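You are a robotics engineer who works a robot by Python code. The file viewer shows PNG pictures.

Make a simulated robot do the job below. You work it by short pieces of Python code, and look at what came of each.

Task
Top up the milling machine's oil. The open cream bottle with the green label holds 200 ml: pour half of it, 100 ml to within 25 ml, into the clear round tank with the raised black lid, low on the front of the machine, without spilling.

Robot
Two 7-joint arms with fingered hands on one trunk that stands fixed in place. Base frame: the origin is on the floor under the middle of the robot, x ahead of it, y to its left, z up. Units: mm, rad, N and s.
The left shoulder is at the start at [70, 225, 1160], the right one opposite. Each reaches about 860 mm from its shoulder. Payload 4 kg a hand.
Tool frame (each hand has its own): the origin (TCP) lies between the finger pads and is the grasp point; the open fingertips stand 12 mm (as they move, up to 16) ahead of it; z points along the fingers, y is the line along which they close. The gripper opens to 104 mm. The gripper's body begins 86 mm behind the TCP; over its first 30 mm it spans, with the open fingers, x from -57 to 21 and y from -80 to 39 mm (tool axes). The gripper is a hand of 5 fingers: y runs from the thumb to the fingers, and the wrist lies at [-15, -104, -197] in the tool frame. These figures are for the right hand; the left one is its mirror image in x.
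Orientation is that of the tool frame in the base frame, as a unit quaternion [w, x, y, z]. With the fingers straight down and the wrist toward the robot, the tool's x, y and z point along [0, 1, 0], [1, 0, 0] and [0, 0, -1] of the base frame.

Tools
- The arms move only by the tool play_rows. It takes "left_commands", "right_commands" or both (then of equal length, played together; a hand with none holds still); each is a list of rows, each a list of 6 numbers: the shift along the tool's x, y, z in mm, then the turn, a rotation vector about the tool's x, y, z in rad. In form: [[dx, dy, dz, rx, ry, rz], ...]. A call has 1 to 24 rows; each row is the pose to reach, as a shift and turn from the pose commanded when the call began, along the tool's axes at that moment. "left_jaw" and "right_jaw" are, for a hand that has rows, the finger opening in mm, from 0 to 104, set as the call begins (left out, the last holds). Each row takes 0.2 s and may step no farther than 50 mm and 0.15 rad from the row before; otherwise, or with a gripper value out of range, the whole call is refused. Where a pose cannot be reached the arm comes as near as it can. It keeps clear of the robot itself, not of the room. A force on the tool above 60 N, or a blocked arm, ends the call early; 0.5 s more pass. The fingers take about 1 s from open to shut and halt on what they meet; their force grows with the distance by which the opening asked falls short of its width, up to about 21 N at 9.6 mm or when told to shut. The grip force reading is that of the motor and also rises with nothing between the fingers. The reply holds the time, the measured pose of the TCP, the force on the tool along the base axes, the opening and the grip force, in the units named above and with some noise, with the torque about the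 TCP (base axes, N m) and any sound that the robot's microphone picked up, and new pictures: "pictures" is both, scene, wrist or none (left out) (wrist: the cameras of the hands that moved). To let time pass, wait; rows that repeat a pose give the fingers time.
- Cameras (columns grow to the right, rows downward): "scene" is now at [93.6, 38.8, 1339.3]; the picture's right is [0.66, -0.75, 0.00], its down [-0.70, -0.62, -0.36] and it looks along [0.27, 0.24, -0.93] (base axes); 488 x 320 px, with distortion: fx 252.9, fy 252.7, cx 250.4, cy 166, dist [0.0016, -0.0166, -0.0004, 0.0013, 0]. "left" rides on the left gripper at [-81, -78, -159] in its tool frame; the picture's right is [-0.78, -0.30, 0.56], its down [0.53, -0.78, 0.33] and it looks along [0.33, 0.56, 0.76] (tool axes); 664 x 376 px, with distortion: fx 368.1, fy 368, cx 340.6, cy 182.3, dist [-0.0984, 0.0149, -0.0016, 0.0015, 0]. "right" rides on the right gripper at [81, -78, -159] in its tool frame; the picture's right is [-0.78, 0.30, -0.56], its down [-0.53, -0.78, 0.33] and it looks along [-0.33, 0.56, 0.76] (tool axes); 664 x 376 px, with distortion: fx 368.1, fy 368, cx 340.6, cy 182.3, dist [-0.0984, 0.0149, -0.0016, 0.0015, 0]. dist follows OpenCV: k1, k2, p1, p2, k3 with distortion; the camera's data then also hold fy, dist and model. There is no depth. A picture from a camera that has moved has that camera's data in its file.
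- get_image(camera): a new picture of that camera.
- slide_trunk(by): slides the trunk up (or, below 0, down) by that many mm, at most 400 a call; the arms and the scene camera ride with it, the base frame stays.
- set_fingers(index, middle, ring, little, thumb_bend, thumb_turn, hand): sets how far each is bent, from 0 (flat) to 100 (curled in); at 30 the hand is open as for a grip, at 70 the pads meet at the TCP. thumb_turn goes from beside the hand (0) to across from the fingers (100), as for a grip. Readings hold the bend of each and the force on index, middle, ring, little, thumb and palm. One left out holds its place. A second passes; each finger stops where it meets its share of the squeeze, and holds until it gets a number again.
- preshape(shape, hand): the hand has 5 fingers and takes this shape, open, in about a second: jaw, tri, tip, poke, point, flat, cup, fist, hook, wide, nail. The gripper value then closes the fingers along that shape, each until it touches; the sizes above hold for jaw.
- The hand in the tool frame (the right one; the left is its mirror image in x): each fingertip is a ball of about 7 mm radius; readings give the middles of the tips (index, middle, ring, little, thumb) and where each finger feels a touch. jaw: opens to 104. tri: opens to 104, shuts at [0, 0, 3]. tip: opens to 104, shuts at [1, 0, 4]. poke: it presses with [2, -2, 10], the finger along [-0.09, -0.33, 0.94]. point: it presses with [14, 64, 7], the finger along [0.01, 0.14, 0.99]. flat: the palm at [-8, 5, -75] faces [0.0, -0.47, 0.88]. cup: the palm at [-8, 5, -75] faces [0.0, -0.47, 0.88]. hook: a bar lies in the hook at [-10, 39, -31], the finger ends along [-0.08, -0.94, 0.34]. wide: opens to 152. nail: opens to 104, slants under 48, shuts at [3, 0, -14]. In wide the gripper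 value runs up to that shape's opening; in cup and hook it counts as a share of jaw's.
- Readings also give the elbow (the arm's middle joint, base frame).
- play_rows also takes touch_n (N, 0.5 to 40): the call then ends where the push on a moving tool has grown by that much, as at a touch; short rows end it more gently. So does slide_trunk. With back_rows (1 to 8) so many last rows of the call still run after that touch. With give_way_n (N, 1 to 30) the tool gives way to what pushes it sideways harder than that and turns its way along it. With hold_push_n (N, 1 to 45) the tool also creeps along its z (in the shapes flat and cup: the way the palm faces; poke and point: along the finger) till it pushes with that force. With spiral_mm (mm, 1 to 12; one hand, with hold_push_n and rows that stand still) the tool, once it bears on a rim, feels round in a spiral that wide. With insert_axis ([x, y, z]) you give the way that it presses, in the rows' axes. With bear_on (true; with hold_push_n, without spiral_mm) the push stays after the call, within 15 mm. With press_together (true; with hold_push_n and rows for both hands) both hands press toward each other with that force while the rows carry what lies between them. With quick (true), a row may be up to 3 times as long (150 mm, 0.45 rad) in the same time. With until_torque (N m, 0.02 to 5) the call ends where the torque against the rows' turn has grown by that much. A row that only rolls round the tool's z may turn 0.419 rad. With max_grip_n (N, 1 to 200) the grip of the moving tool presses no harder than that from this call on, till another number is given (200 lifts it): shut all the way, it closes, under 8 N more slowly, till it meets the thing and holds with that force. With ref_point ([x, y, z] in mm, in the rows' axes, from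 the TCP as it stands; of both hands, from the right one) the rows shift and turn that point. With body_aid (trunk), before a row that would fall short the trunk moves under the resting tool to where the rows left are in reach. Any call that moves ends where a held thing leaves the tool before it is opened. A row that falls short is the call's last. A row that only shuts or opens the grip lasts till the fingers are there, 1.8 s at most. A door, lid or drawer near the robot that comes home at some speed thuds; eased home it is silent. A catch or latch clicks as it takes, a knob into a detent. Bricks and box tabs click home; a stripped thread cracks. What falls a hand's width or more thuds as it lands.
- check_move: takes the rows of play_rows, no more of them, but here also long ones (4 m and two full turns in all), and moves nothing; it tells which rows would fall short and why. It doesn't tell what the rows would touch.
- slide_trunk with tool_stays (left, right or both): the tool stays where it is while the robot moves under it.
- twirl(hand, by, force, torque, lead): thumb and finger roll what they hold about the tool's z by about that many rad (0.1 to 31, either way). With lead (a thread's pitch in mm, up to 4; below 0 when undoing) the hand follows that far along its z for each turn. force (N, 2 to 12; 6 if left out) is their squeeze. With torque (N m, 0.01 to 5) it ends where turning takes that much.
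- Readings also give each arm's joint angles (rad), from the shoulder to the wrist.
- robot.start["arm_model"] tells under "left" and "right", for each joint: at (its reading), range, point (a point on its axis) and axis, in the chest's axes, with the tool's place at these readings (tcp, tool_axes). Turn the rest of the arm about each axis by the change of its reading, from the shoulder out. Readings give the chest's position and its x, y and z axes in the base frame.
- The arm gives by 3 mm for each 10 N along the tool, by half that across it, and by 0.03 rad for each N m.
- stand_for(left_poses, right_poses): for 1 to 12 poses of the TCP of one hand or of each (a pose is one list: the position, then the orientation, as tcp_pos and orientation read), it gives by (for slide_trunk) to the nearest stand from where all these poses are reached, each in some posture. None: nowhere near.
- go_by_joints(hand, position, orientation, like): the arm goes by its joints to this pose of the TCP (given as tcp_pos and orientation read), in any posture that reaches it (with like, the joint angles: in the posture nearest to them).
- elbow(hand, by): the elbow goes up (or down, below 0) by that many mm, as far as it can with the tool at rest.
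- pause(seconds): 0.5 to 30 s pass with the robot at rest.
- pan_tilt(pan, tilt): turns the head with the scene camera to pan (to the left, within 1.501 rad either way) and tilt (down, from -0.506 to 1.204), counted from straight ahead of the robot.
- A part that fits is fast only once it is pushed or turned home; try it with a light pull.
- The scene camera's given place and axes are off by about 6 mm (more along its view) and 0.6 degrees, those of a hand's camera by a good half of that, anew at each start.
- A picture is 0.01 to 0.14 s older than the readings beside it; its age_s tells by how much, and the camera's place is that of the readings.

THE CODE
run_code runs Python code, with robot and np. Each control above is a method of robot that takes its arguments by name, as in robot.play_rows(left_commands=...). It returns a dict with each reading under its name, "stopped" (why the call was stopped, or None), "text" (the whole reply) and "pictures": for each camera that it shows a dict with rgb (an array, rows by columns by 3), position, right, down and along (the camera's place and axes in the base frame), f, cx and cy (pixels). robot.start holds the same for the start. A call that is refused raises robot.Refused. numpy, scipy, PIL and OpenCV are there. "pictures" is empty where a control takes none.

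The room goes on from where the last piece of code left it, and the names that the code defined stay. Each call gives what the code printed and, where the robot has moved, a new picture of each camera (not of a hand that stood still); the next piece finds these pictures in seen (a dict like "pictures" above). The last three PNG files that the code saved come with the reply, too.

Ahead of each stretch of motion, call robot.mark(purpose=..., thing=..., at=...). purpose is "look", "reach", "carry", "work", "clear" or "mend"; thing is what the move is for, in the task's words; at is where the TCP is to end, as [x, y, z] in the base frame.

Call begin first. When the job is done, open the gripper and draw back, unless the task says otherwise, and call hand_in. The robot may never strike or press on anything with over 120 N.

Request:
begin()

```text
The code runs in /workdir/runs/start0.
time: 0.0
left_tcp_pos: [384.7, 297.0, 886.1]
left_orientation: [0.0, 0.707, 0.707, 0.0]
left_ft_force: [-0.7, -0.3, 0.0]
left_torque: [0.01, -0.01, -0.01]
left_finger_gap: 103.5
left_finger_force: 0.1
left_shape: jaw
left_bend: [30.0, 30.0, 30.0, 30.0, 30.0, 97.0]
left_finger forces: [0.0, 0.0, 0.0, 0.1, 0.0, 0.0]
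left_fingertips: [[-5.8, 58.7, 3.2], [10.7, 58.9, 3.9], [28.2, 60.0, 0.3], [42.5, 56.9, -19.2], [-0.8, -58.4, 1.4]]
left_joint angles: [-0.124, 0.677, 0.171, 2.503, 0.6, -1.658, 0.44]
left_elbow: [58.4, 434.8, 903.6]
right_tcp_pos: [597.7, -121.7, 867.9]
right_orientation: [0.0, 0.707, 0.707, 0.0]
right_ft_force: [0.0, 1.2, 0.1]
right_torque: [0.02, -0.04, -0.02]
right_finger_gap: 103.7
right_finger_force: 0.0
right_shape: jaw
right_bend: [30.0, 30.0, 30.0, 30.0, 30.0, 97.0]
right_finger forces: [0.0, 0.1, 0.0, 0.0, 0.0, 0.0]
right_fingertips: [[6.1, 57.7, 2.2], [-11.0, 59.0, 4.2], [-27.5, 59.5, 0.6], [-43.2, 56.6, -19.3], [0.3, -58.6, 2.2]]
right_joint angles: [0.941, 0.534, -1.011, 1.744, -2.609, 1.457, -2.196]
right_elbow: [312.9, -381.3, 995.9]
trunk travel left (down, up): [-655.0, 285.0]
chest position: [-0.1, 0.7, 1159.5]
chest axes: [[1.0, 0.0, -0.0001], [0.0, 1.0, -0.0001], [0.0001, 0.0001, 1.0]]
head pan, tilt: [0.728, 1.199]
at 0 s; pictures: scene, right, left
```

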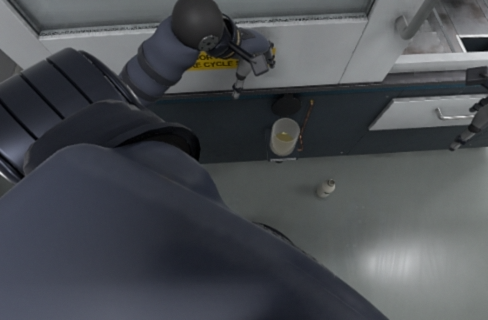

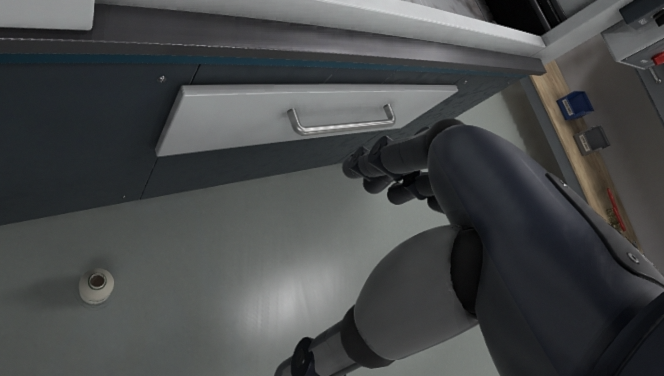

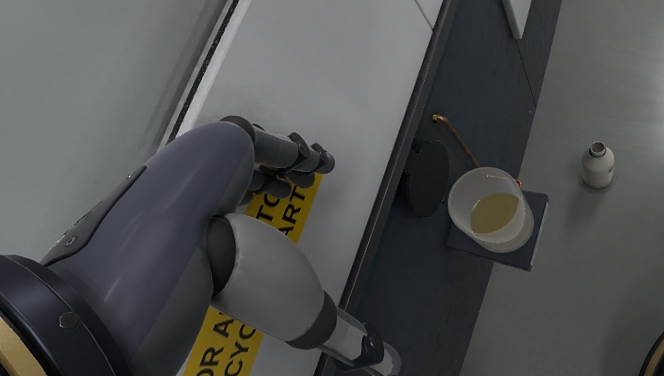

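```python
import numpy as np, cv2, json
from PIL import Image
s=robot.start
print(s.keys())
print(s['arm_model'])
for k,p in s['pictures'].items():
    print(k,{a:(b if a!='rgb' else b.shape) for a,b in p.items()})
    im=Image.fromarray(p['rgb']); im=im.resize((im.width*2,im.height*2),Image.LANCZOS); im.save(f'{k}0.png')
print([m for m in dir(robot) if not m.startswith('_')])
```

```text
dict_keys(['stopped', 'text', 'time', 'left_tcp_pos', 'left_orientation', 'left_ft_force', 'left_torque', 'left_finger_gap', 'left_finger_force', 'left_shape', 'left_bend', 'left_finger forces', 'left_fingertips', 'left_joint angles', 'left_elbow', 'right_tcp_pos', 'right_orientation', 'right_ft_force', 'right_torque', 'right_finger_gap', 'right_finger_force', 'right_shape', 'right_bend', 'right_finger forces', 'right_fingertips', 'right_joint angles', 'right_elbow', 'trunk travel left (down, up)', 'chest position', 'chest axes', 'head pan, tilt', 'pictures', 'arm_model'])
{'left': {'at': [-0.12374, 0.67771, 0.17104, 2.50298, 0.5997, -1.65719, 0.44017], 'range': [[-1.15192, 2.96706], [-0.40143, 2.56563], [-2.56563, 2.56563], [0.03491, 2.51327], [-2.86234, 2.86234], [-2.00713, 2.00713], [-3.00197, 3.00197]], 'point': [[69.8, 154.9, 0.1], [69.8, 224.9, 0.1], [60.3, 287.0, -76.4], [58.0, 434.5, -255.3], [139.0, 402.0, -204.1], [279.8, 312.5, -75.2], [312.9, 312.5, -119.1]], 'axis': [[0.0, -1.0, -0.0001], [0.9924, 0.0, -0.1232], [0.096, -0.6271, 0.773], [0.0928, -0.7676, -0.6342], [-0.6678, 0.4245, -0.6115], [-0.3402, -0.9047, -0.2565], [-0.6019, 0.0, 0.7985]], 'slides': [False, False, False, False, False, False, False], 'tcp': [384.2, 297.5, -272.5], 'tool_axes': [[0.0, 1.0, 0.0], [1.0, 0.0, 0.0002], [0.0002, 0.0, -1.0]]}, 'right': {'at': [0.94091, 0.53425, -1.01142, 1.74289, -2.60839, 1.457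, -2.19562], 'range': [[-1.15192, 2.96706], [-0.40143, 2.56563], [-2.56563, 2.56563], [0.03491, 2.51327], [-2.86234, 2.86234], [-2.00713, 2.00713], [-3.00197, 3.00197]], 'point': [[69.8, -155.1, 0.1], [69.8, -225.1, 0.1], [138.7, -275.5, -50.1], [312.6, -378.5, -163.7], [381.4, -306.1, -147.4], [493.6, -136.2, -92.9], [526.7, -136.2, -136.8]], 'axis': [[0.0, -1.0, -0.0001], [-0.589, 0.0001, -0.8081], [0.6955, -0.5092, -0.5069], [0.2808, -0.4568, 0.8441], [0.5325, 0.8059, 0.2589], [-0.6477, 0.5849, -0.4883], [0.6019, -0.0001, -0.7986]], 'slides': [False, False, False, False, False, False, False], 'tcp': [598.1, -121.3, -290.1], 'tool_axes': [[0.0, 1.0, -0.0001], [1.0, 0.0, 0.0001], [0.0001, -0.0001, -1.0]]}}
scene {'position': array([  93.6,   38.8, 1339.3]), 'right': array([ 0.6648, -0.747 ,  0.    ]), 'down': array([-0.6959, -0.6194, -0.3633]), 'along': array([ 0.2714,  0.2416, -0.9317]), 'f': 252.9, 'cx': 250.4, 'cy': 166.0, 'fy': 252.7, 'dist': array([ 0.0016, -0.0166, -0.0004,  0.0013,  0.    ]), 'model': 'radial', 'age_s': 0.042, 'rgb': (320, 488, 3)}
right {'position': array([ 521. ,  -39.2, 1028.4]), 'right': array([ 0.2971, -0.7756,  0.557 ]), 'down': array([-0.7768, -0.5356, -0.3313]), 'along': array([ 0.5553, -0.3342, -0.7615]), 'f': 368.1, 'cx': 340.6, 'cy': 182.3, 'fy': 368.0, 'dist': array([-0.0984,  0.0149, -0.0016,  0.0015,  0.    ]), 'model': 'radial', 'age_s': 0.022, 'rgb': (376, 664, 3)}
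left {'position': array([ 306.8,  215.8, 1044.9]), 'right': array([-0.2973, -0.7762, -0.5561]), 'down': array([-0.7766,  0.5354, -0.3321]), 'along': array([ 0.5555,  0.3331, -0.7619]), 'f': 368.1, 'cx': 340.6, 'cy': 182.3, 'fy': 368.0, 'dist': array([-0.0984,  0.0149, -0.0016,  0.0015,  0.    ]), 'model': 'radial', 'age_s': 0.038, 'rgb': (376, 664, 3)}
['Refused', 'start']
at 0 s; pictures: scene0.png, right0.png, left0.png
```

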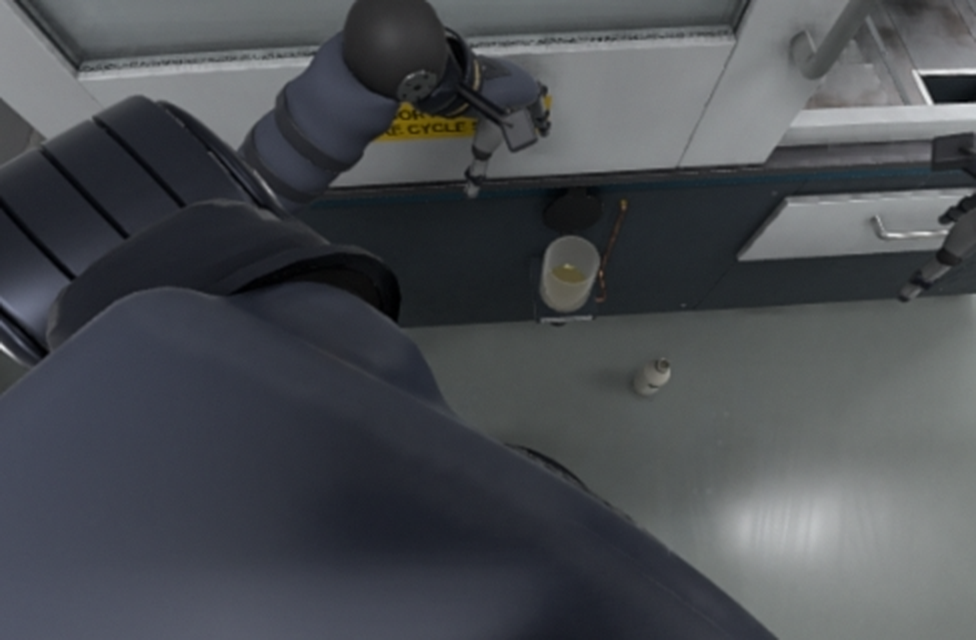

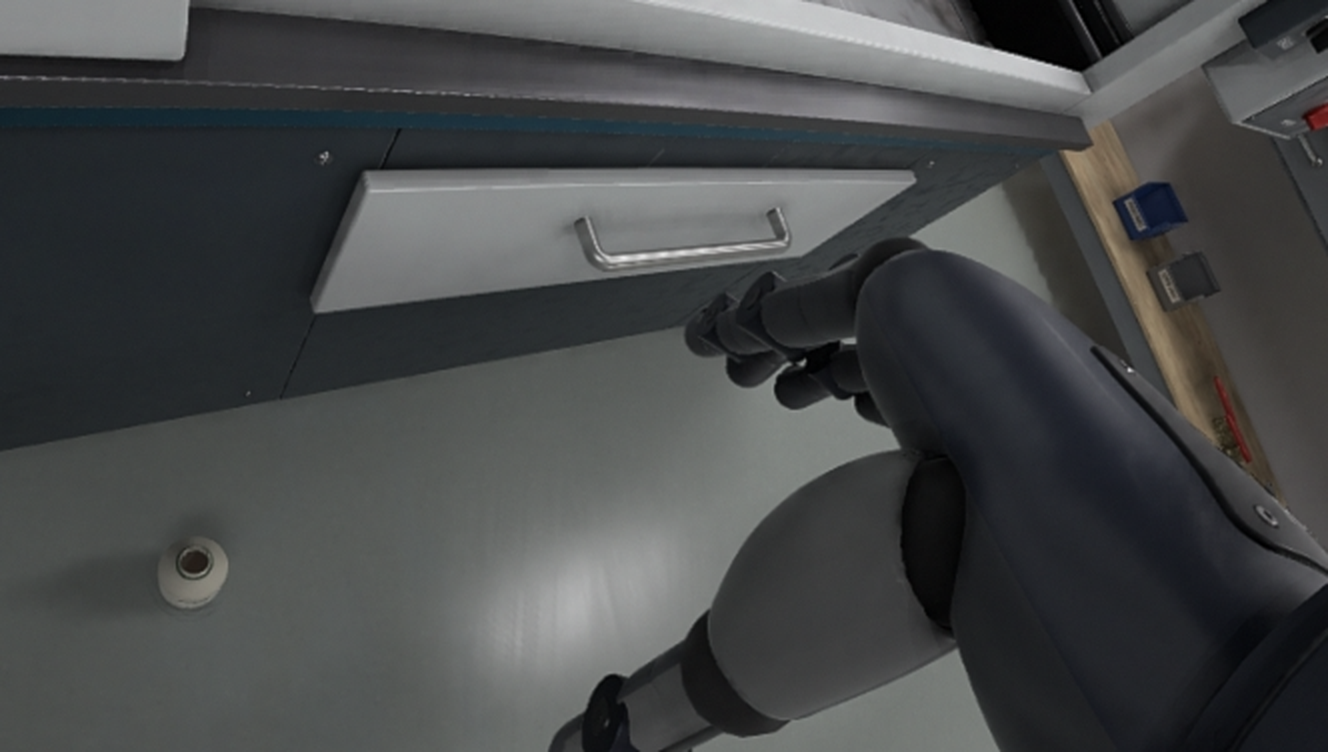

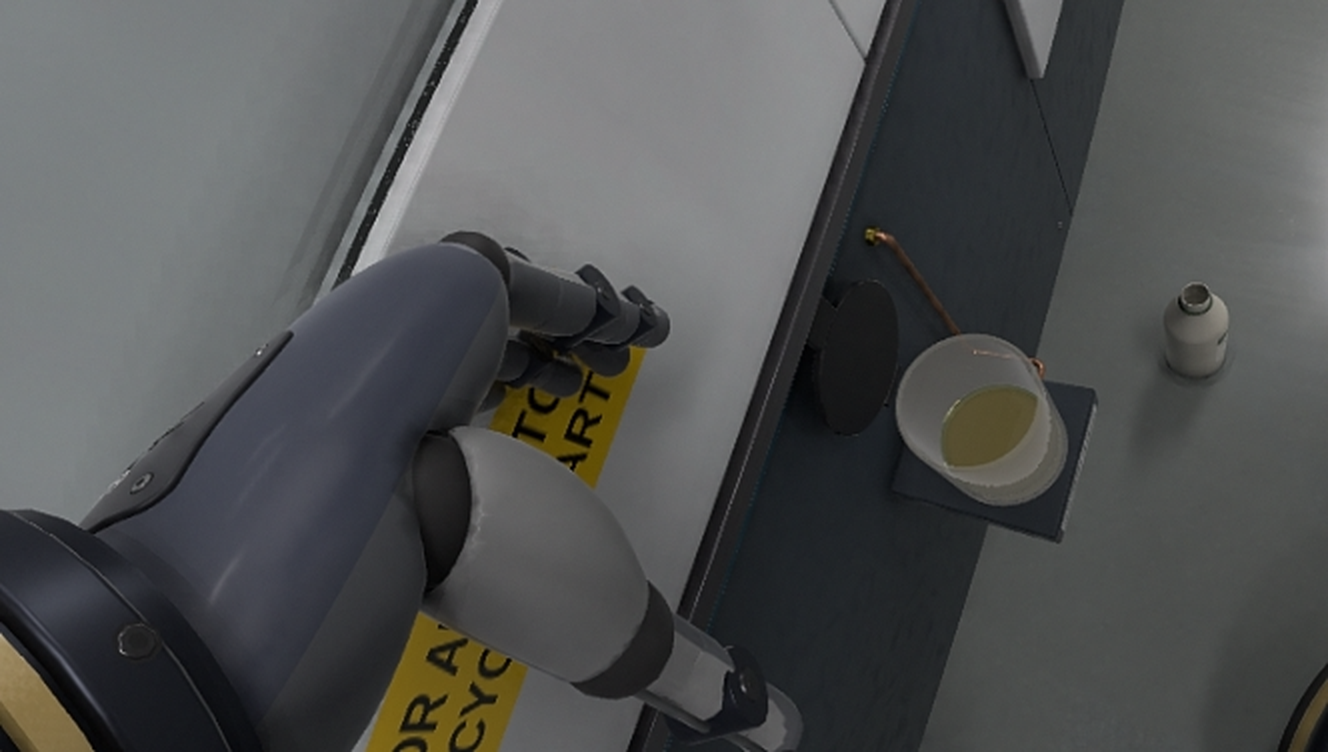

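```python
from scipy.spatial.transform import Rotation as Rot
from scipy.optimize import least_squares
from PIL import ImageDraw
def Kmat(p): return np.array([[p['f'],0,p['cx']],[0,p.get('fy',p['f']),p['cy']],[0,0,1.]])
def Rc(p):
    M=np.array([p['right'],p['down'],p['along']],float)
    u,_,vt=np.linalg.svd(M); return u@vt
def ray(p,u,v):
    x=cv2.undistortPointsIter(np.array([[[u,v]]],float),Kmat(p),np.array(p['dist']),None,None,(3,50,1e-9))[0,0]
    d=Rc(p).T@np.array([x[0],x[1],1.]); return np.array(p['position'],float),d/np.linalg.norm(d)
def proj(p,X):
    X=np.atleast_2d(X).astype(float)
    Xc=(X-p['position'])@Rc(p).T
    uv,_=cv2.projectPoints(Xc,np.zeros(3),np.zeros(3),Kmat(p),np.array(p['dist']))
    return uv[:,0,:]
def onz(p,u,v,z):
    o,d=ray(p,u,v); return o+d*(z-o[2])/d[2]
def tri(obs):
    A=np.zeros((3,3));b=np.zeros(3);rs=[]
    for p,u,v in obs:
        o,d=ray(p,u,v);M=np.eye(3)-np.outer(d,d);A+=M;b+=M@o;rs.append((o,M))
    X=np.linalg.solve(A,b)
    return X,[np.linalg.norm(M@(X-o)) for o,M in rs]
def crop(p,x0,y0,x1,y1,sc=8,name='c.png',pts=None,gain=1.0,grid=10,gamma=1.0):
    rgb=p['rgb'] if isinstance(p,dict) else p
    a=np.clip(((rgb[y0:y1,x0:x1].astype(float)/255)**gamma)*255*gain,0,255).astype(np.uint8)
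    im=Image.fromarray(a).resize(((x1-x0)*sc,(y1-y0)*sc),Image.BICUBIC)
    d=ImageDraw.Draw(im)
    if grid:
        for x in range((x0//grid+1)*grid,x1,grid):
            d.line([((x-x0+.5)*sc,0),((x-x0+.5)*sc,8)],fill=(255,255,0)); d.text(((x-x0+.5)*sc+2,8),str(x),fill=(255,255,0))
        for y in range((y0//grid+1)*grid,y1,grid):
            d.line([(0,(y-y0+.5)*sc),(8,(y-y0+.5)*sc)],fill=(255,255,0)); d.text((10,(y-y0+.5)*sc-5),str(y),fill=(255,255,0))
    if pts is not None:
        for (u,v) in pts:
            X=(u-x0+.5)*sc;Y=(v-y0+.5)*sc
            d.ellipse([X-1.2,Y-1.2,X+1.2,Y+1.2],fill=(255,0,0))
    if name: im.save(name)
    return im
P0=s['pictures']
crop(P0['left'],390,100,640,290,5,'a.png',gain=1.6)
crop(P0['scene'],250,85,350,210,8,'b.png',gain=1.5)
crop(P0['right'],60,250,135,325,10,'c.png',gain=1.8)
```

```text
at 0 s; pictures: a.png, b.png, c.png
```

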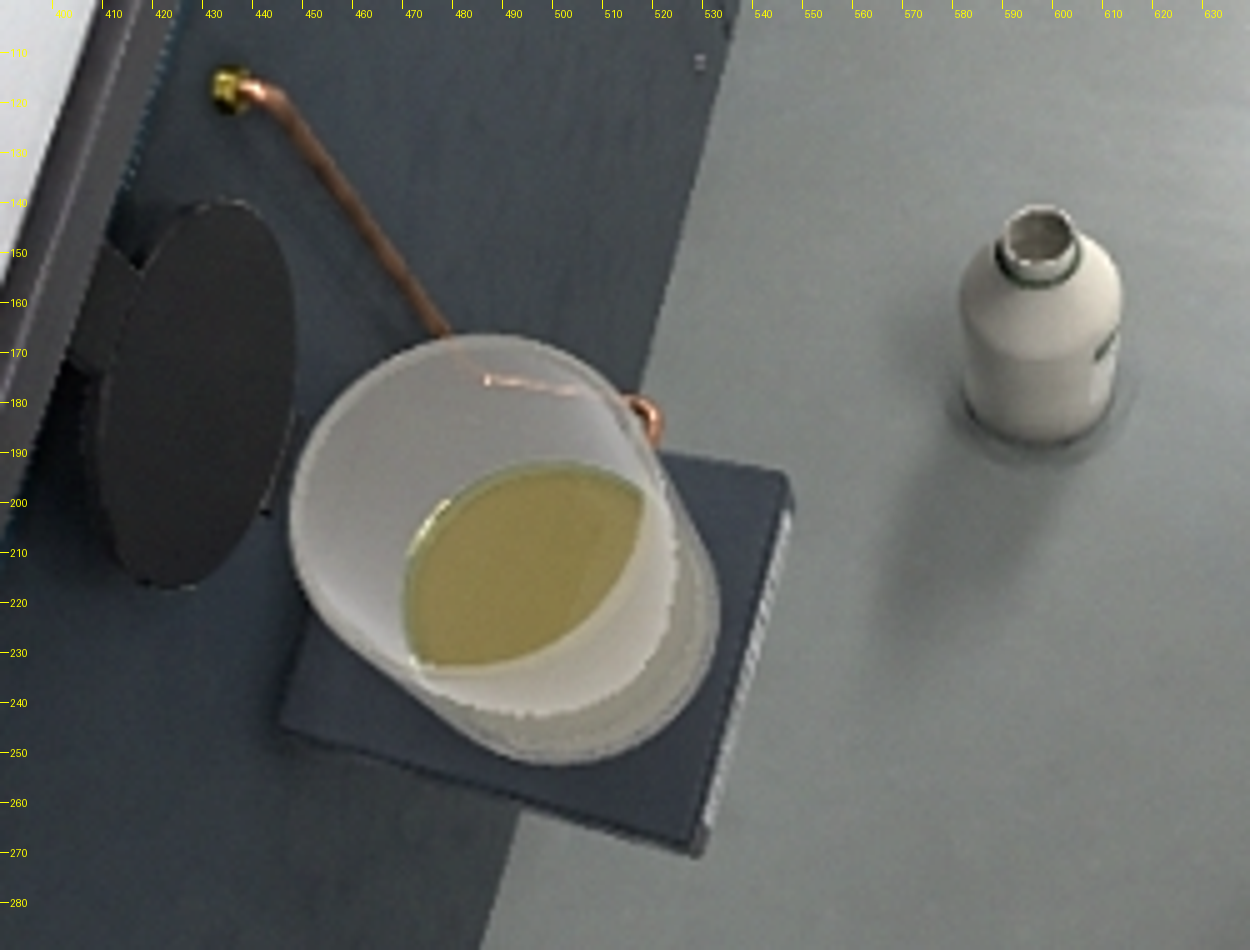

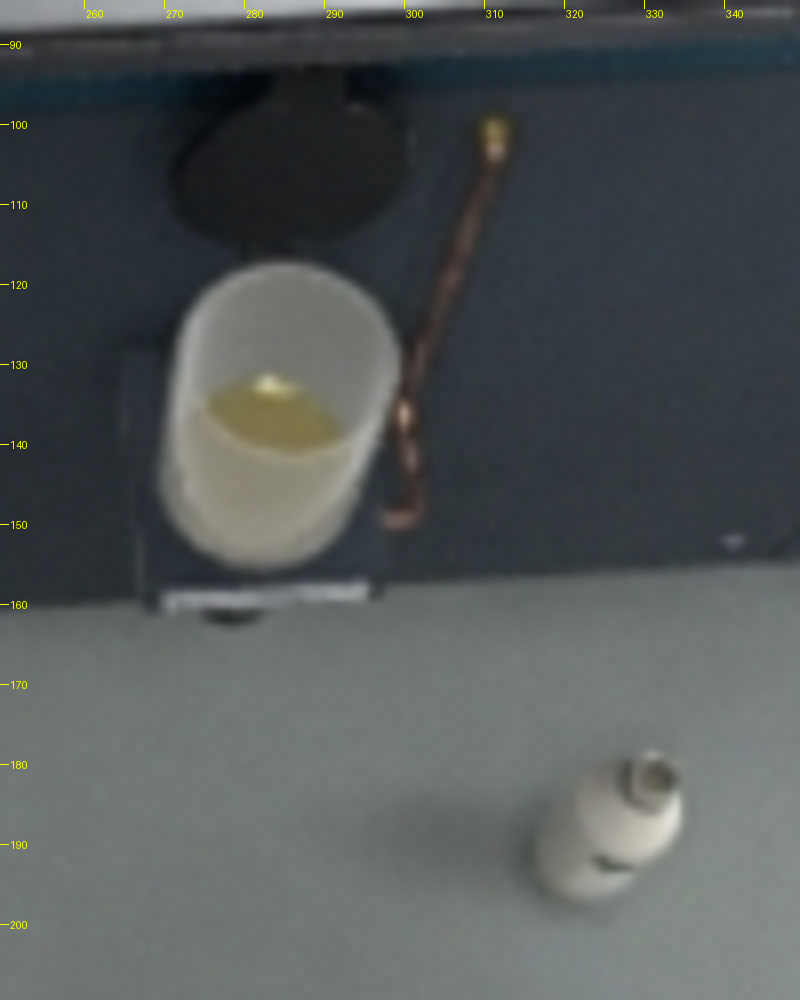

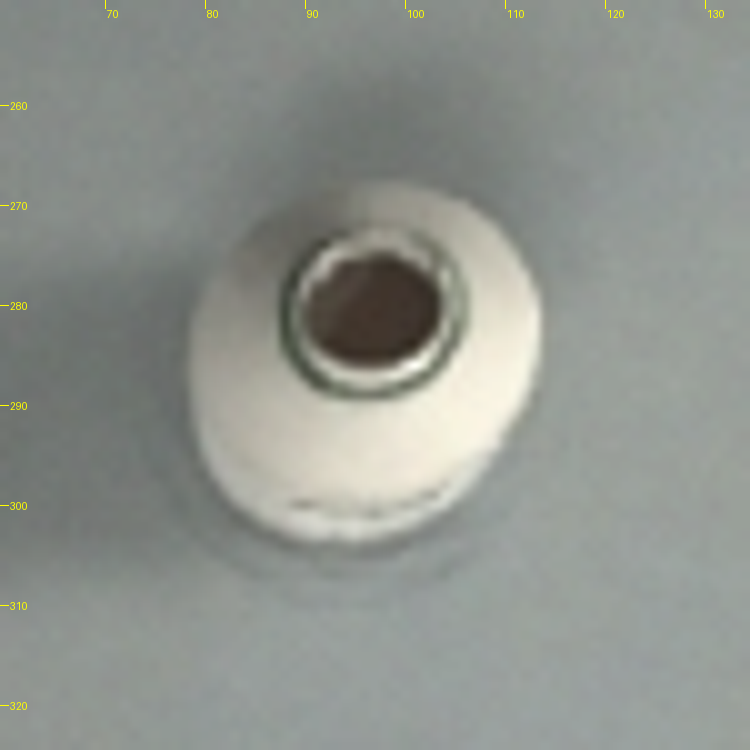

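```python
L,Sx,Rr=P0['left'],P0['scene'],P0['right']
np.set_printoptions(precision=1,suppress=True)
print('mouth',tri([(L,597.5,147),(Sx,331.3,181.3),(Rr,96.8,280.3)]))
print('mouth LR',tri([(L,597.5,147),(Rr,96.8,280.3)]))
print('brass',tri([(L,435.5,117.3),(Sx,311.2,101)]))
print('screw',tri([(L,529.6,112),(Sx,341.3,152),(Rr,124,196.5)]))
print('tank top',tri([(L,484,200.5),(Sx,285.3,129.3)]))
print('shelf corners',tri([(L,529,270),(Sx,268,160.7)]),tri([(L,547,194.5),(Sx,297,159)]))
for uv in [(536,100),(517,178),(493,263),(486,288)]: print('L floor',onz(L,*uv,0))
for uv in [(250,160.7),(320,156.5),(349,155)]: print('S floor',onz(Sx,*uv,0))
for uv in [(0,224),(139,199.5),(330,166)]: print('R floor',onz(Rr,*uv,0))
print('base', onz(L,597,174,0),onz(Rr,93.7,289,0),onz(Sx,322.3,191.5,0))
```

```text
mouth (array([607.8,   1.2, 220.8]), [np.float64(5.637096560755513), np.float64(4.554691024431517), np.float64(4.883041767368231)])
mouth LR (array([607.8,   2. , 212.6]), [np.float64(4.515840024299402), np.float64(4.515840024299506)])
brass (array([633.6, 235. , 596.3]), [np.float64(0.37808725676270827), np.float64(0.37808725676263233)])
screw (array([785.1,  52.4, 183. ]), [np.float64(5.821400794290238), np.float64(5.3018408886994814), np.float64(5.078123923442558)])
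tank top (array([499.8, 240.5, 566.4]), [np.float64(1.935774672004899), np.float64(1.9357746720050193)])
shelf corners (array([424.4, 244.3, 412.5]), [np.float64(3.3424730194438257), np.float64(3.3424730194438177)]) (array([513. , 160.5, 407.5]), [np.float64(1.80113837992968), np.float64(1.801138379929843)])
L floor [910.3 -10.8   0. ]
L floor [731.8 162.2   0. ]
L floor [556.  337.9   0. ]
L floor [505.9 386.5   0. ]
S floor [506.6 409.5   0. ]
S floor [794.3 125.6   0. ]
S floor [913.2   6.1  -0. ]
R floor [636.6 252.2   0. ]
R floor [849.4  35.    0. ]
R floor [1304.4 -427.6    0. ]
base [627.8  -5.    0. ] [605.9   4.    0. ] [633.   -6.9   0. ]
at 0 s; pictures: none, as the robot has not moved
```

```python
def avgimg(cam,n=6):
    ps=[]
    for i in range(n):
        r=robot.get_image(camera=cam)
        ps.append(r['pictures'][cam])
    p=dict(ps[-1]); p['rgb']=np.mean([q['rgb'].astype(float) for q in ps],0).round().astype(np.uint8)
    for k in ['position','right','down','along']: p[k]=np.mean([q[k] for q in ps],0)
    return p,r
A0={}
for c in ['left','right','scene']:
    A0[c],r=avgimg(c,5)
print(r['text'][:300])
crop(A0['left'],570,130,625,200,14,'a.png',gain=1.6,grid=5)
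crop(A0['scene'],305,170,345,210,20,'b.png',gain=1.5,grid=5)
crop(A0['right'],65,255,125,320,14,'c.png',gain=1.8,grid=5)
```

```text
taken
at 0 s; pictures: a.png, b.png, c.png
```

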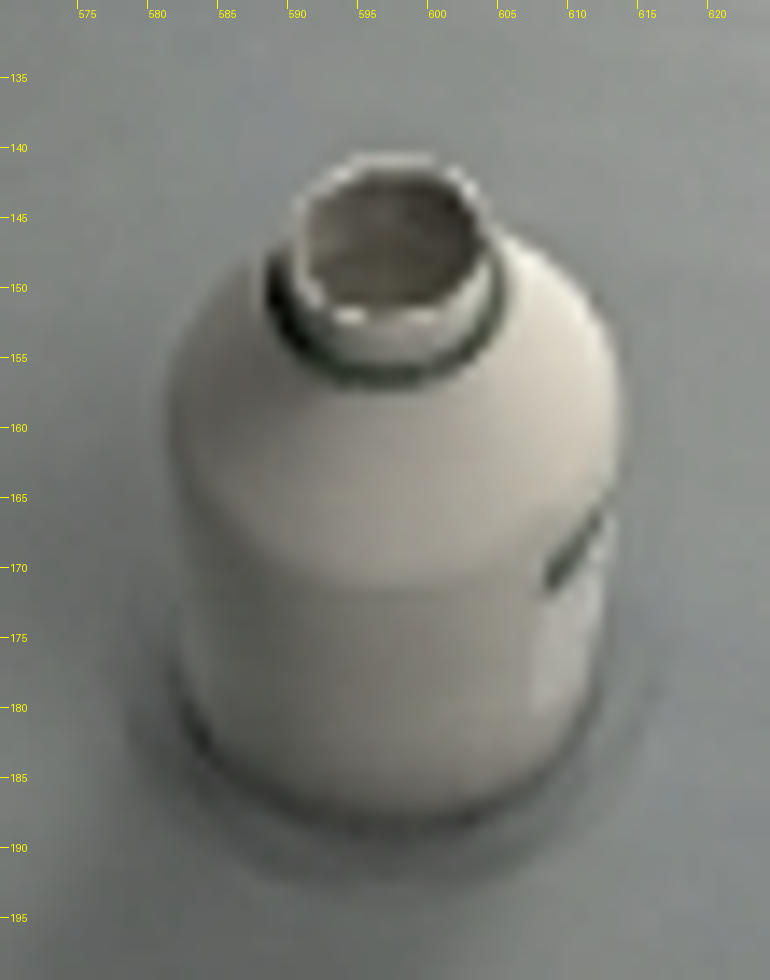

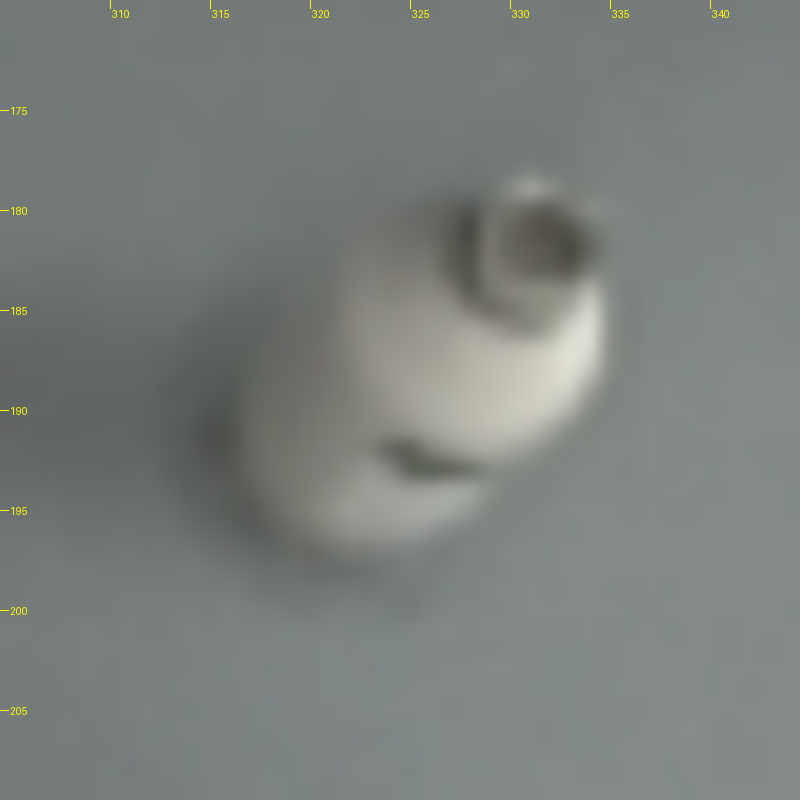

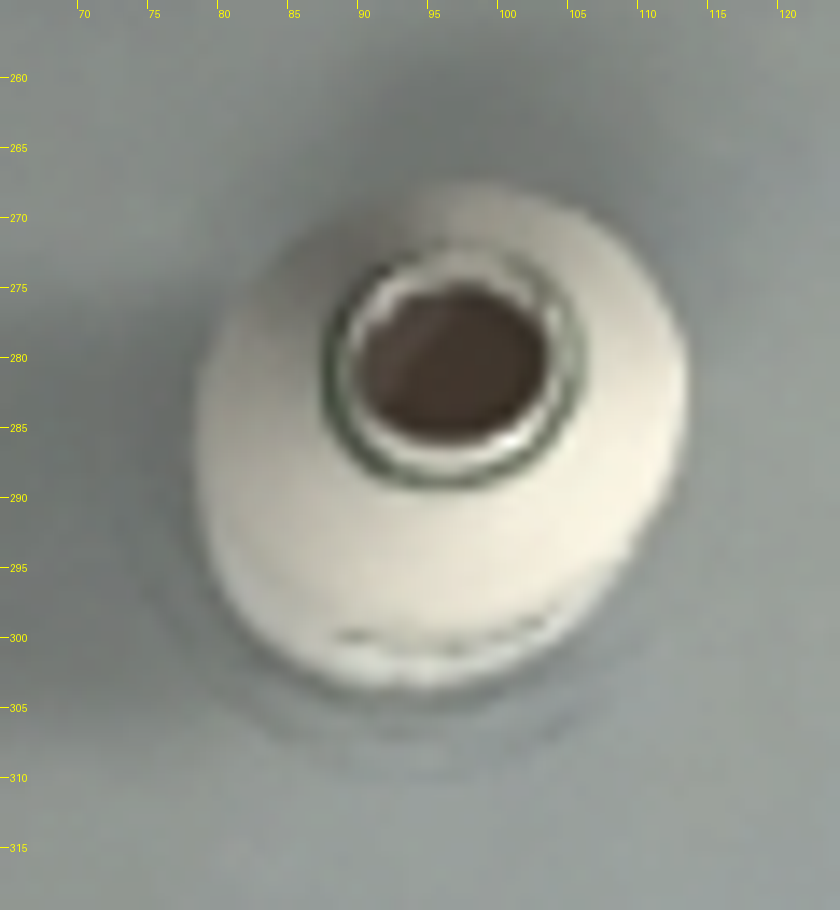

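```python
L,Sx,Rr=A0['left'],A0['scene'],A0['right']
def circfit(p,uvs,z):
    X=np.array([onz(p,u,v,z) for u,v in uvs])[:,:2]
    f=lambda q: np.linalg.norm(X-q[:2],axis=1)-q[2]
    r=least_squares(f,[*X.mean(0),30]); return r.x, np.abs(r.fun).max()
baseL=[(582.5,176),(584,181),(588,185),(592,187),(597,187.6),(603,186.8),(608,184),(611,180)]
shL=[(581.5,159),(583,153),(586,149.3),(607,147.3),(611,151),(613.5,156),(613.8,161),(611,166.5),(605,170),(597,171.5),(590,170),(585,166)]
moL=[(597.5,140.5),(593,141.7),(590.3,146),(591.5,150.5),(595,152.5),(599,152.4),(603,150),(604.5,146),(602.5,142.2)]
print('base',circfit(L,baseL,0))
for z in [70,80,90,100,110]: print('sh',z,circfit(L,shL,z))
for z in [120,130,140,150,160,170]: print('mo',z,circfit(L,moL,z), onz(Rr,96.8,280.3,z),onz(Sx,331.6,181.6,z))
shR=[(78.5,285),(80,277),(85,271.5),(92,268),(98,267.3),(106,269.5),(111,274.5),(113.6,282),(112,290),(107,296),(97,300.3),(88,299),(81,293)]
for z in [70,90,110]: print('shR',z,circfit(Rr,shR,z))
rimL=[(447.5,204),(450,191),(457,179),(470,170),(487,166),(502,169),(513,177.5),(519,191),(519,203),(515,215),(506,226.5),(492,233.5),(477,235),(463,231),(452,220)]
rimS=[(285,117.2),(277,119.3),(272.3,125),(272.5,133),(277.5,139),(286,141.6),(294,140),(299,133),(299,127),(294,120)]
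for z in [520,540,560,580]: print('rim',z,circfit(L,rimL,z),circfit(Sx,rimS,z))
```

```text
base (array([624.8,  -3.3,  33.7]), np.float64(0.3107698283819005))
sh 70 (array([639.2, -14.4,  34.7]), np.float64(1.2859636232030809))
sh 80 (array([635.8, -12.1,  34.3]), np.float64(1.272772900946542))
sh 90 (array([632.4,  -9.7,  33.9]), np.float64(1.2595821774282356))
sh 100 (array([629. ,  -7.4,  33.6]), np.float64(1.246391452921415))
sh 110 (array([625.6,  -5. ,  33.2]), np.float64(1.2332007357723427))
mo 120 (array([646.6, -18.8,  15.2]), np.float64(0.6877930936649559)) [613.9   3.3 120. ] [658.   -7.5 120. ]
mo 130 (array([642.9, -16.3,  15. ]), np.float64(0.680356688373303)) [612.9   2.9 130. ] [653.4  -7.1 130. ]
mo 140 (array([639.2, -13.8,  14.8]), np.float64(0.6729202829768379)) [611.9   2.4 140. ] [648.7  -6.7 140. ]
mo 150 (array([635.6, -11.2,  14.7]), np.float64(0.6654838774730081)) [610.8   1.9 150. ] [644.1  -6.4 150. ]
mo 160 (array([631.9,  -8.7,  14.5]), np.float64(0.6580474729101056)) [609.8   1.5 160. ] [639.5  -6.  160. ]
mo 170 (array([628.2,  -6.2,  14.3]), np.float64(0.6506110696762697)) [608.8   1.  170. ] [634.9  -5.6 170. ]
shR 70 (array([612.4,   2.8,  35.6]), np.float64(0.8636717093872548))
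shR 90 (array([610.5,   1.9,  34.9]), np.float64(0.8456485380357535))
shR 110 (array([608.6,   1. ,  34.1]), np.float64(0.8276252877006627))
rim 520 (array([519.1, 245.7,  52.2]), np.float64(1.1021408026437314)) (array([527.2, 251.3,  51.4]), np.float64(1.3614261303485051))
rim 540 (array([511. , 244.6,  50.2]), np.float64(1.0601464877662323)) (array([516.6, 246.1,  50.1]), np.float64(1.3281922445244874))
rim 560 (array([503. , 243.5,  48.2]), np.float64(1.0181521723867704)) (array([506. , 240.9,  48.9]), np.float64(1.2949583590783362))
rim 580 (array([494.9, 242.3,  46.3]), np.float64(0.9761578578088361)) (array([495.4, 235.7,  47.6]), np.float64(1.261724473788668))
at 0 s; pictures: none, as the robot has not moved
```

```python
print('seam',tri([(L,432.5,31),(Sx,339,84)]))
print('panel corner',tri([(Rr,93,30),(Sx,382.5,81)]))
print('drawer TL',tri([(Rr,183,87),(Sx,394,99)]))
print('drawer BL',tri([(Rr,157.5,155),(Sx,370,130),(L,520,38)]))
print('lid tab?',tri([(L,410.5,147.5),(Sx,293,93)]))
print('lid centre',tri([(L,429,178.5),(Sx,286,105)]))
for z in [0,100,200,300]: print('base arc',z,[onz(Sx,u,v,z) for u,v in [(252,222),(275,229),(292,243)]], [onz(L,u,v,z) for u,v in [(663,330),(648,350),(640,375)]])
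crop(L,300,0,664,376,3,'a.png',gain=1.8,grid=20)
crop(Sx,120,0,488,260,3,'b.png',gain=1.5,grid=20)

AM=s['arm_model']
def fk(hand,q,chest=np.array([0,0,1160.]),pts=False):
    m=AM[hand]; R=np.eye(3); t=np.zeros(3); P=[]
    for i in range(7):
        a=np.array(m['axis'][i]);a=a/np.linalg.norm(a);p=np.array(m['point'][i])
        P.append(R@p+t+chest)
        Ri=Rot.from_rotvec(a*(q[i]-m['at'][i])).as_matrix()
        t=R@(p-Ri@p)+t; R=R@Ri
    T=R@np.array(m['tcp'])+t+chest; Rt=R@np.array(m['tool_axes']).T
    return (T,Rt,np.array(P)) if pts else (T,Rt)
def q2R(q): return Rot.from_quat([q[1],q[2],q[3],q[0]]).as_matrix()
def R2q(R):
    x,y,z,w=Rot.from_matrix(R).as_quat(); return [float(w),float(x),float(y),float(z)]
def ik(hand,T,R,q0,cz,w=0.02):
    m=AM[hand]; lo,hi=np.array(m['range']).T; q0=np.clip(q0,lo+1e-3,hi-1e-3)
    ch=np.array([0,0,cz])
    def f(q):
        t,r=fk(hand,q,ch); return np.r_[(t-T)/100,Rot.from_matrix(r@R.T).as_rotvec()*2,w*(q-q0)]
    r=least_squares(f,q0,bounds=(lo,hi)); t,rr,P=fk(hand,r.x,ch,True)
    return r.x,np.linalg.norm(t-T),np.linalg.norm(Rot.from_matrix(rr@R.T).as_rotvec()),P
print(fk('right',s['right_joint angles']),fk('left',s['left_joint angles']))
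```

```text
seam (array([652.1, 177.5, 716.8]), [np.float64(0.3948211607757243), np.float64(0.394821160775678)])
panel corner (array([700.1,  81.2, 762.8]), [np.float64(0.4330270240119608), np.float64(0.43302702401190674)])
drawer TL (array([783.5,  23.2, 646.9]), [np.float64(0.7087380414209032), np.float64(0.708738041420993)])
drawer BL (array([799.8,  21.1, 423.9]), [np.float64(4.793005563143207), np.float64(7.741990732380107), np.float64(5.637328423219341)])
lid tab? (array([560.7, 275.1, 676. ]), [np.float64(1.1880440420248053), np.float64(1.188044042024839)])
lid centre (array([539.5, 280.5, 627.9]), [np.float64(2.840049003420561), np.float64(2.840049003420601)])
base arc 0 [array([254.1, 170.6,   0. ]), array([306.5,  57.9,   0. ]), array([310.2, -51. ,   0. ])] [array([253.1,  88.9,   0. ]), array([229.8, 137.4,   0. ]), array([192.1, 179.3,   0. ])]
base arc 100 [array([242.1, 160.7, 100. ]), array([290.6,  56.4, 100. ]), array([294. , -44.3, 100. ])] [array([258.3, 101. , 100. ]), array([237.2, 144.9, 100. ]), array([203.1, 182.8, 100. ])]
base arc 200 [array([230.1, 150.9, 200. ]), array([274.7,  55. , 200. ]), array([277.8, -37.6, 200. ])] [array([263.4, 113.2, 200. ]), array([244.5, 152.4, 200. ]), array([214. , 186.3, 200. ])]
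base arc 300 [array([218.1, 141.1, 300. ]), array([258.8,  53.6, 300. ]), array([261.7, -30.9, 300. ])] [array([268.5, 125.3, 300. ]), array([251.9, 159.9, 300. ]), array([225. , 189.8, 300. ])]
(array([ 598.1, -121. ,  870.4]), array([[-0.,  1.,  0.],
       [ 1.,  0.,  0.],
       [ 0.,  0., -1.]])) (array([383.9, 297.3, 887.3]), array([[ 0.,  1., -0.],
       [ 1., -0., -0.],
       [-0., -0., -1.]]))
at 0 s; pictures: a.png, b.png
```

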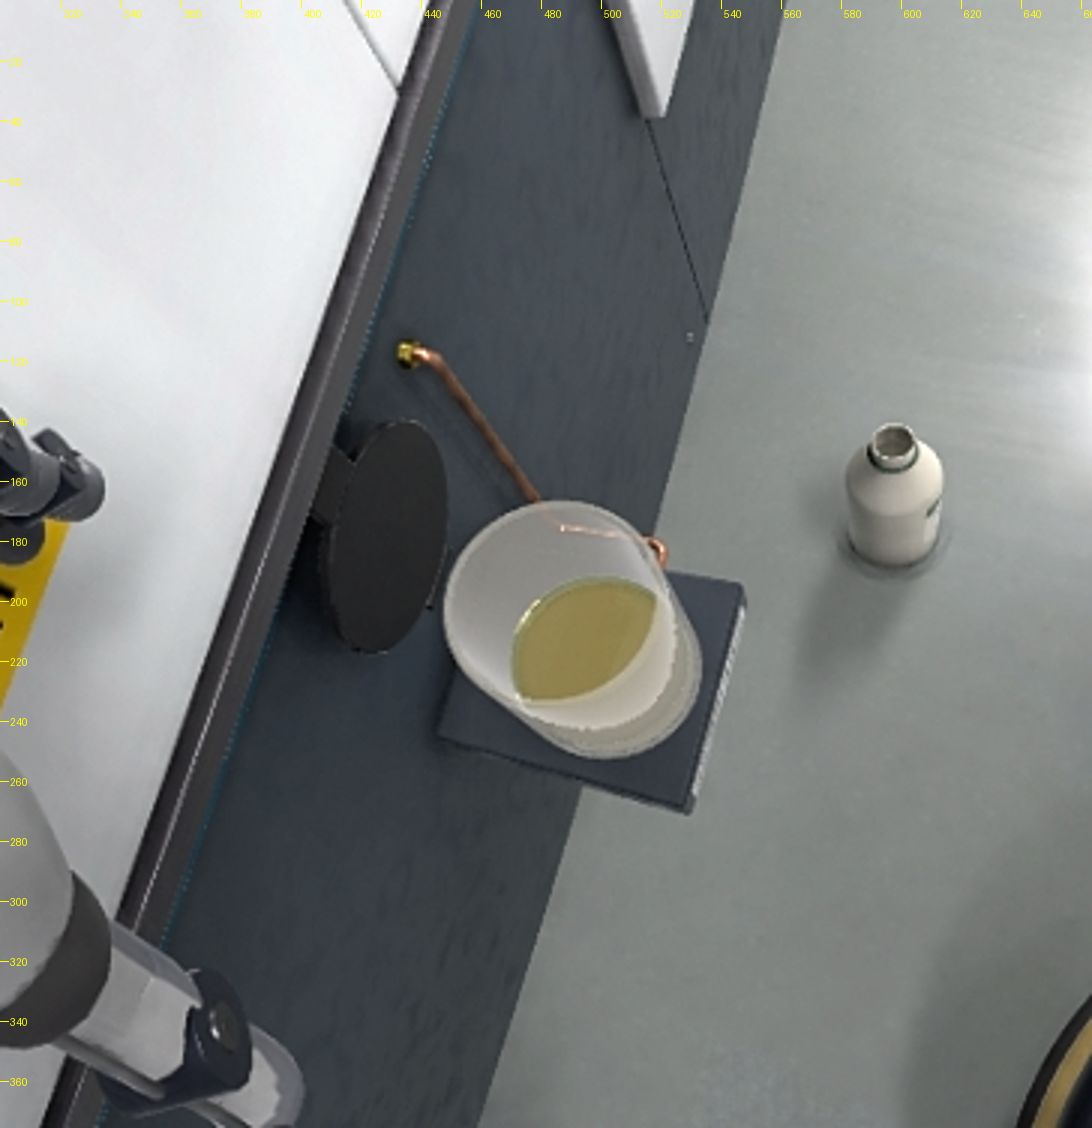

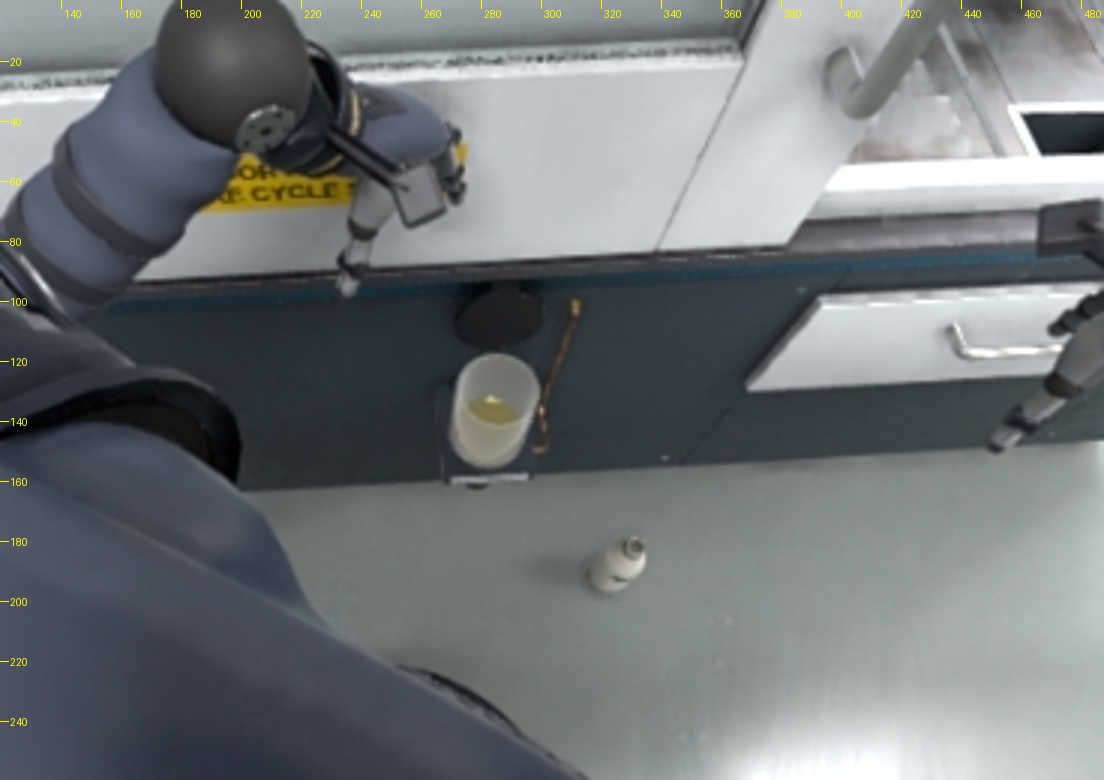

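```python
np.set_printoptions(precision=2,suppress=True)
def Rz(a): return Rot.from_euler('z',a,degrees=True).as_matrix()
def side(psi,pitch=0):
    a=np.radians(psi); z=np.array([np.cos(a),np.sin(a),0]); x=np.array([0,0,1.]); y=np.cross(z,x)
    R=np.c_[x,y,z]
    return R@Rot.from_euler('y',-pitch,degrees=True).as_matrix()   # pitch>0: fingers down
print(side(45,10))
def interp(T0,R0,T1,R1,n):
    rv=Rot.from_matrix(R1@R0.T).as_rotvec()
    return [(T0+(T1-T0)*k/n,Rot.from_rotvec(rv*k/n).as_matrix()@R0) for k in range(1,n+1)]
def track(hand,poses,q,cz,show=3):
    for i,(T,R) in enumerate(poses):
        q,e,er,P=ik(hand,T,R,q,cz,0.01)
        if i%show==show-1 or i==len(poses)-1: print(i,q,round(e,1),round(er,3),'elbow',P[3].round(),'wrist',P[5].round())
    return q
R0=q2R([0,.7071,.7071,0]); qR0=np.array(s['right_joint angles']); qL0=np.array(s['left_joint angles'])
B=np.array([620,-2,0.])
for psi,pit,cz in [(45,10,560),(35,10,560),(45,0,530)]:
    print('---',psi,pit,cz)
    Rg=side(psi,pit); Tg=B+[0,0,88]+8*Rg[:,2]
    Tp=Tg-110*Rg[:,2]+[0,0,30]
    q=track('right',interp(np.array([598,-122,868.]),R0,Tp+[0,0,1160-cz],Rg,18),qR0,1160)
    q=track('right',interp(Tp,Rg,Tg,Rg,4),q,cz,4)
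    print(robot.stand_for(right_poses=[list(map(float,Tg))+R2q(Rg)]))
```

```text
[[ 0.12  0.71  0.7 ]
 [ 0.12 -0.71  0.7 ]
 [ 0.98  0.   -0.17]]
--- 45 10 560
2 [ 0.77  0.59 -0.94  1.83 -2.72  1.28 -1.99] 0.0 0.0 elbow [ 275. -396.  965.] wrist [ 465. -158. 1026.]
5 [ 0.75  0.71 -1.11  1.88 -2.86  1.03 -1.57] 0.0 0.0 elbow [ 256. -426.  975.] wrist [ 435. -172.  979.]
8 [ 0.06 -0.25  0.11  1.85 -2.86  0.94 -2.86] 4.5 0.071 elbow [ 109. -146.  841.] wrist [ 407. -195.  916.]
11 [-0.04 -0.4   0.19  1.81 -2.78  0.72 -2.92] 0.0 0.0 elbow [  78. -100.  854.] wrist [ 379. -174.  870.]
14 [-0.13 -0.34  0.13  1.69 -2.45  0.41 -2.95] 0.0 0.0 elbow [  50. -118.  848.] wrist [ 355. -161.  812.]
17 [-0.14 -0.05 -0.21  1.52 -2.11 -0.1  -2.77] 0.0 0.0 elbow [  42. -205.  831.] wrist [ 336. -138.  755.]
3 [ 0.24 -0.09 -0.46  0.92 -2.19 -0.41 -2.52] 0.0 0.0 elbow [ 164. -185.  246.] wrist [413. -62. 106.]
{'stopped': None, 'text': 'by: None', 'by': None, 'pictures': {}}
--- 35 10 560
2 [ 0.76  0.58 -0.95  1.85 -2.77  1.3  -1.95] 0.0 0.0 elbow [ 274. -393.  962.] wrist [ 459. -151. 1024.]
5 [ 1.47  0.67 -2.03  1.89 -2.86  0.97 -0.85] 1.5 0.024 elbow [ 337. -416. 1124.] wrist [ 428. -156.  981.]
8 [ 1.76  0.25 -2.57  1.89 -2.86  1.09  0.02] 10.8 0.159 elbow [ 390. -297. 1204.] wrist [ 402. -119.  950.]
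11 [ 1.62  0.13 -2.57  1.84 -2.86  1.36  0.35] 17.3 0.231 elbow [ 399. -256. 1160.] wrist [369. -84. 903.]
14 [ 1.46  0.02 -2.57  1.73 -2.86  1.58  0.66] 19.8 0.262 elbow [ 396. -222. 1106.] wrist [342. -53. 851.]
17 [ 1.29 -0.07 -2.57  1.55 -2.86  1.72  0.93] 18.7 0.265 elbow [ 381. -193. 1052.] wrist [322. -23. 799.]
3 [ 1.12 -0.21 -2.57  0.95 -2.86  1.33  0.79] 13.3 0.239 elbow [ 351. -145.  405.] wrist [412.  24. 152.]
{'stopped': None, 'text': 'by: None', 'by': None, 'pictures': {}}
--- 45 0 530
2 [ 0.75  0.61 -0.93  1.84 -2.72  1.24 -1.98] 0.0 0.0 elbow [ 271. -400.  964.] wrist [ 463. -164. 1025.]
5 [ 0.7   0.72 -1.05  1.88 -2.86  0.97 -1.59] 0.6 0.01 elbow [ 245. -430.  968.] wrist [ 433. -183.  977.]
8 [ 0.06 -0.39  0.22  1.87 -2.86  0.95 -3.  ] 0.4 0.006 elbow [ 109. -102.  856.] wrist [ 401. -190.  917.]
11 [-0.06 -0.36  0.2   1.79 -2.56  0.66 -3.  ] 0.0 0.0 elbow [  72. -112.  850.] wrist [ 374. -185.  856.]
14 [-0.14 -0.14 -0.03  1.64 -2.1   0.22 -3.  ] 0.0 0.0 elbow [  43. -178.  834.] wrist [ 351. -168.  793.]
17 [-0.05  0.17 -0.49  1.43 -2.09 -0.42 -2.45] 0.0 0.0 elbow [  71. -271.  833.] wrist [ 335. -140.  733.]
3 [ 0.28 -0.03 -0.63  0.9  -2.17 -0.58 -2.3 ] 0.0 0.0 elbow [ 177. -203.  218.] wrist [412. -62.  73.]
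{'stopped': None, 'text': 'by: None', 'by': None, 'pictures': {}}
at 0 s; pictures: scene
```

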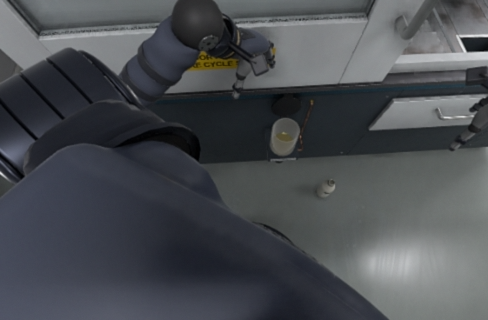

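```python
import time
def pose(T,R): return [float(v) for v in T]+R2q(R)
t0=time.time()
for h in [88,110]:
  for pit in [0,15,30,45]:
    out=[]
    for psi in [0,20,40,60,80]:
        Rg=side(psi,pit); Tg=B+[0,0,h]+8*Rg[:,2]
        out.append(robot.stand_for(right_poses=[pose(Tg,Rg)])['by'])
    print(h,pit,out,round(time.time()-t0))
```

```text
88 0 [None, None, None, None, None] 1
88 15 [None, None, None, None, -600.0] 1
88 30 [None, -600.0, None, None, -600.0] 2
88 45 [None, -600.0, -600.0, None, -600.0] 2
110 0 [None, None, None, -600.0, None] 3
110 15 [None, -600.0, None, None, -600.0] 4
110 30 [None, -600.0, None, None, -600.0] 4
110 45 [None, -600.0, -600.0, -500.0, -600.0] 5
at 0 s; pictures: scene
```

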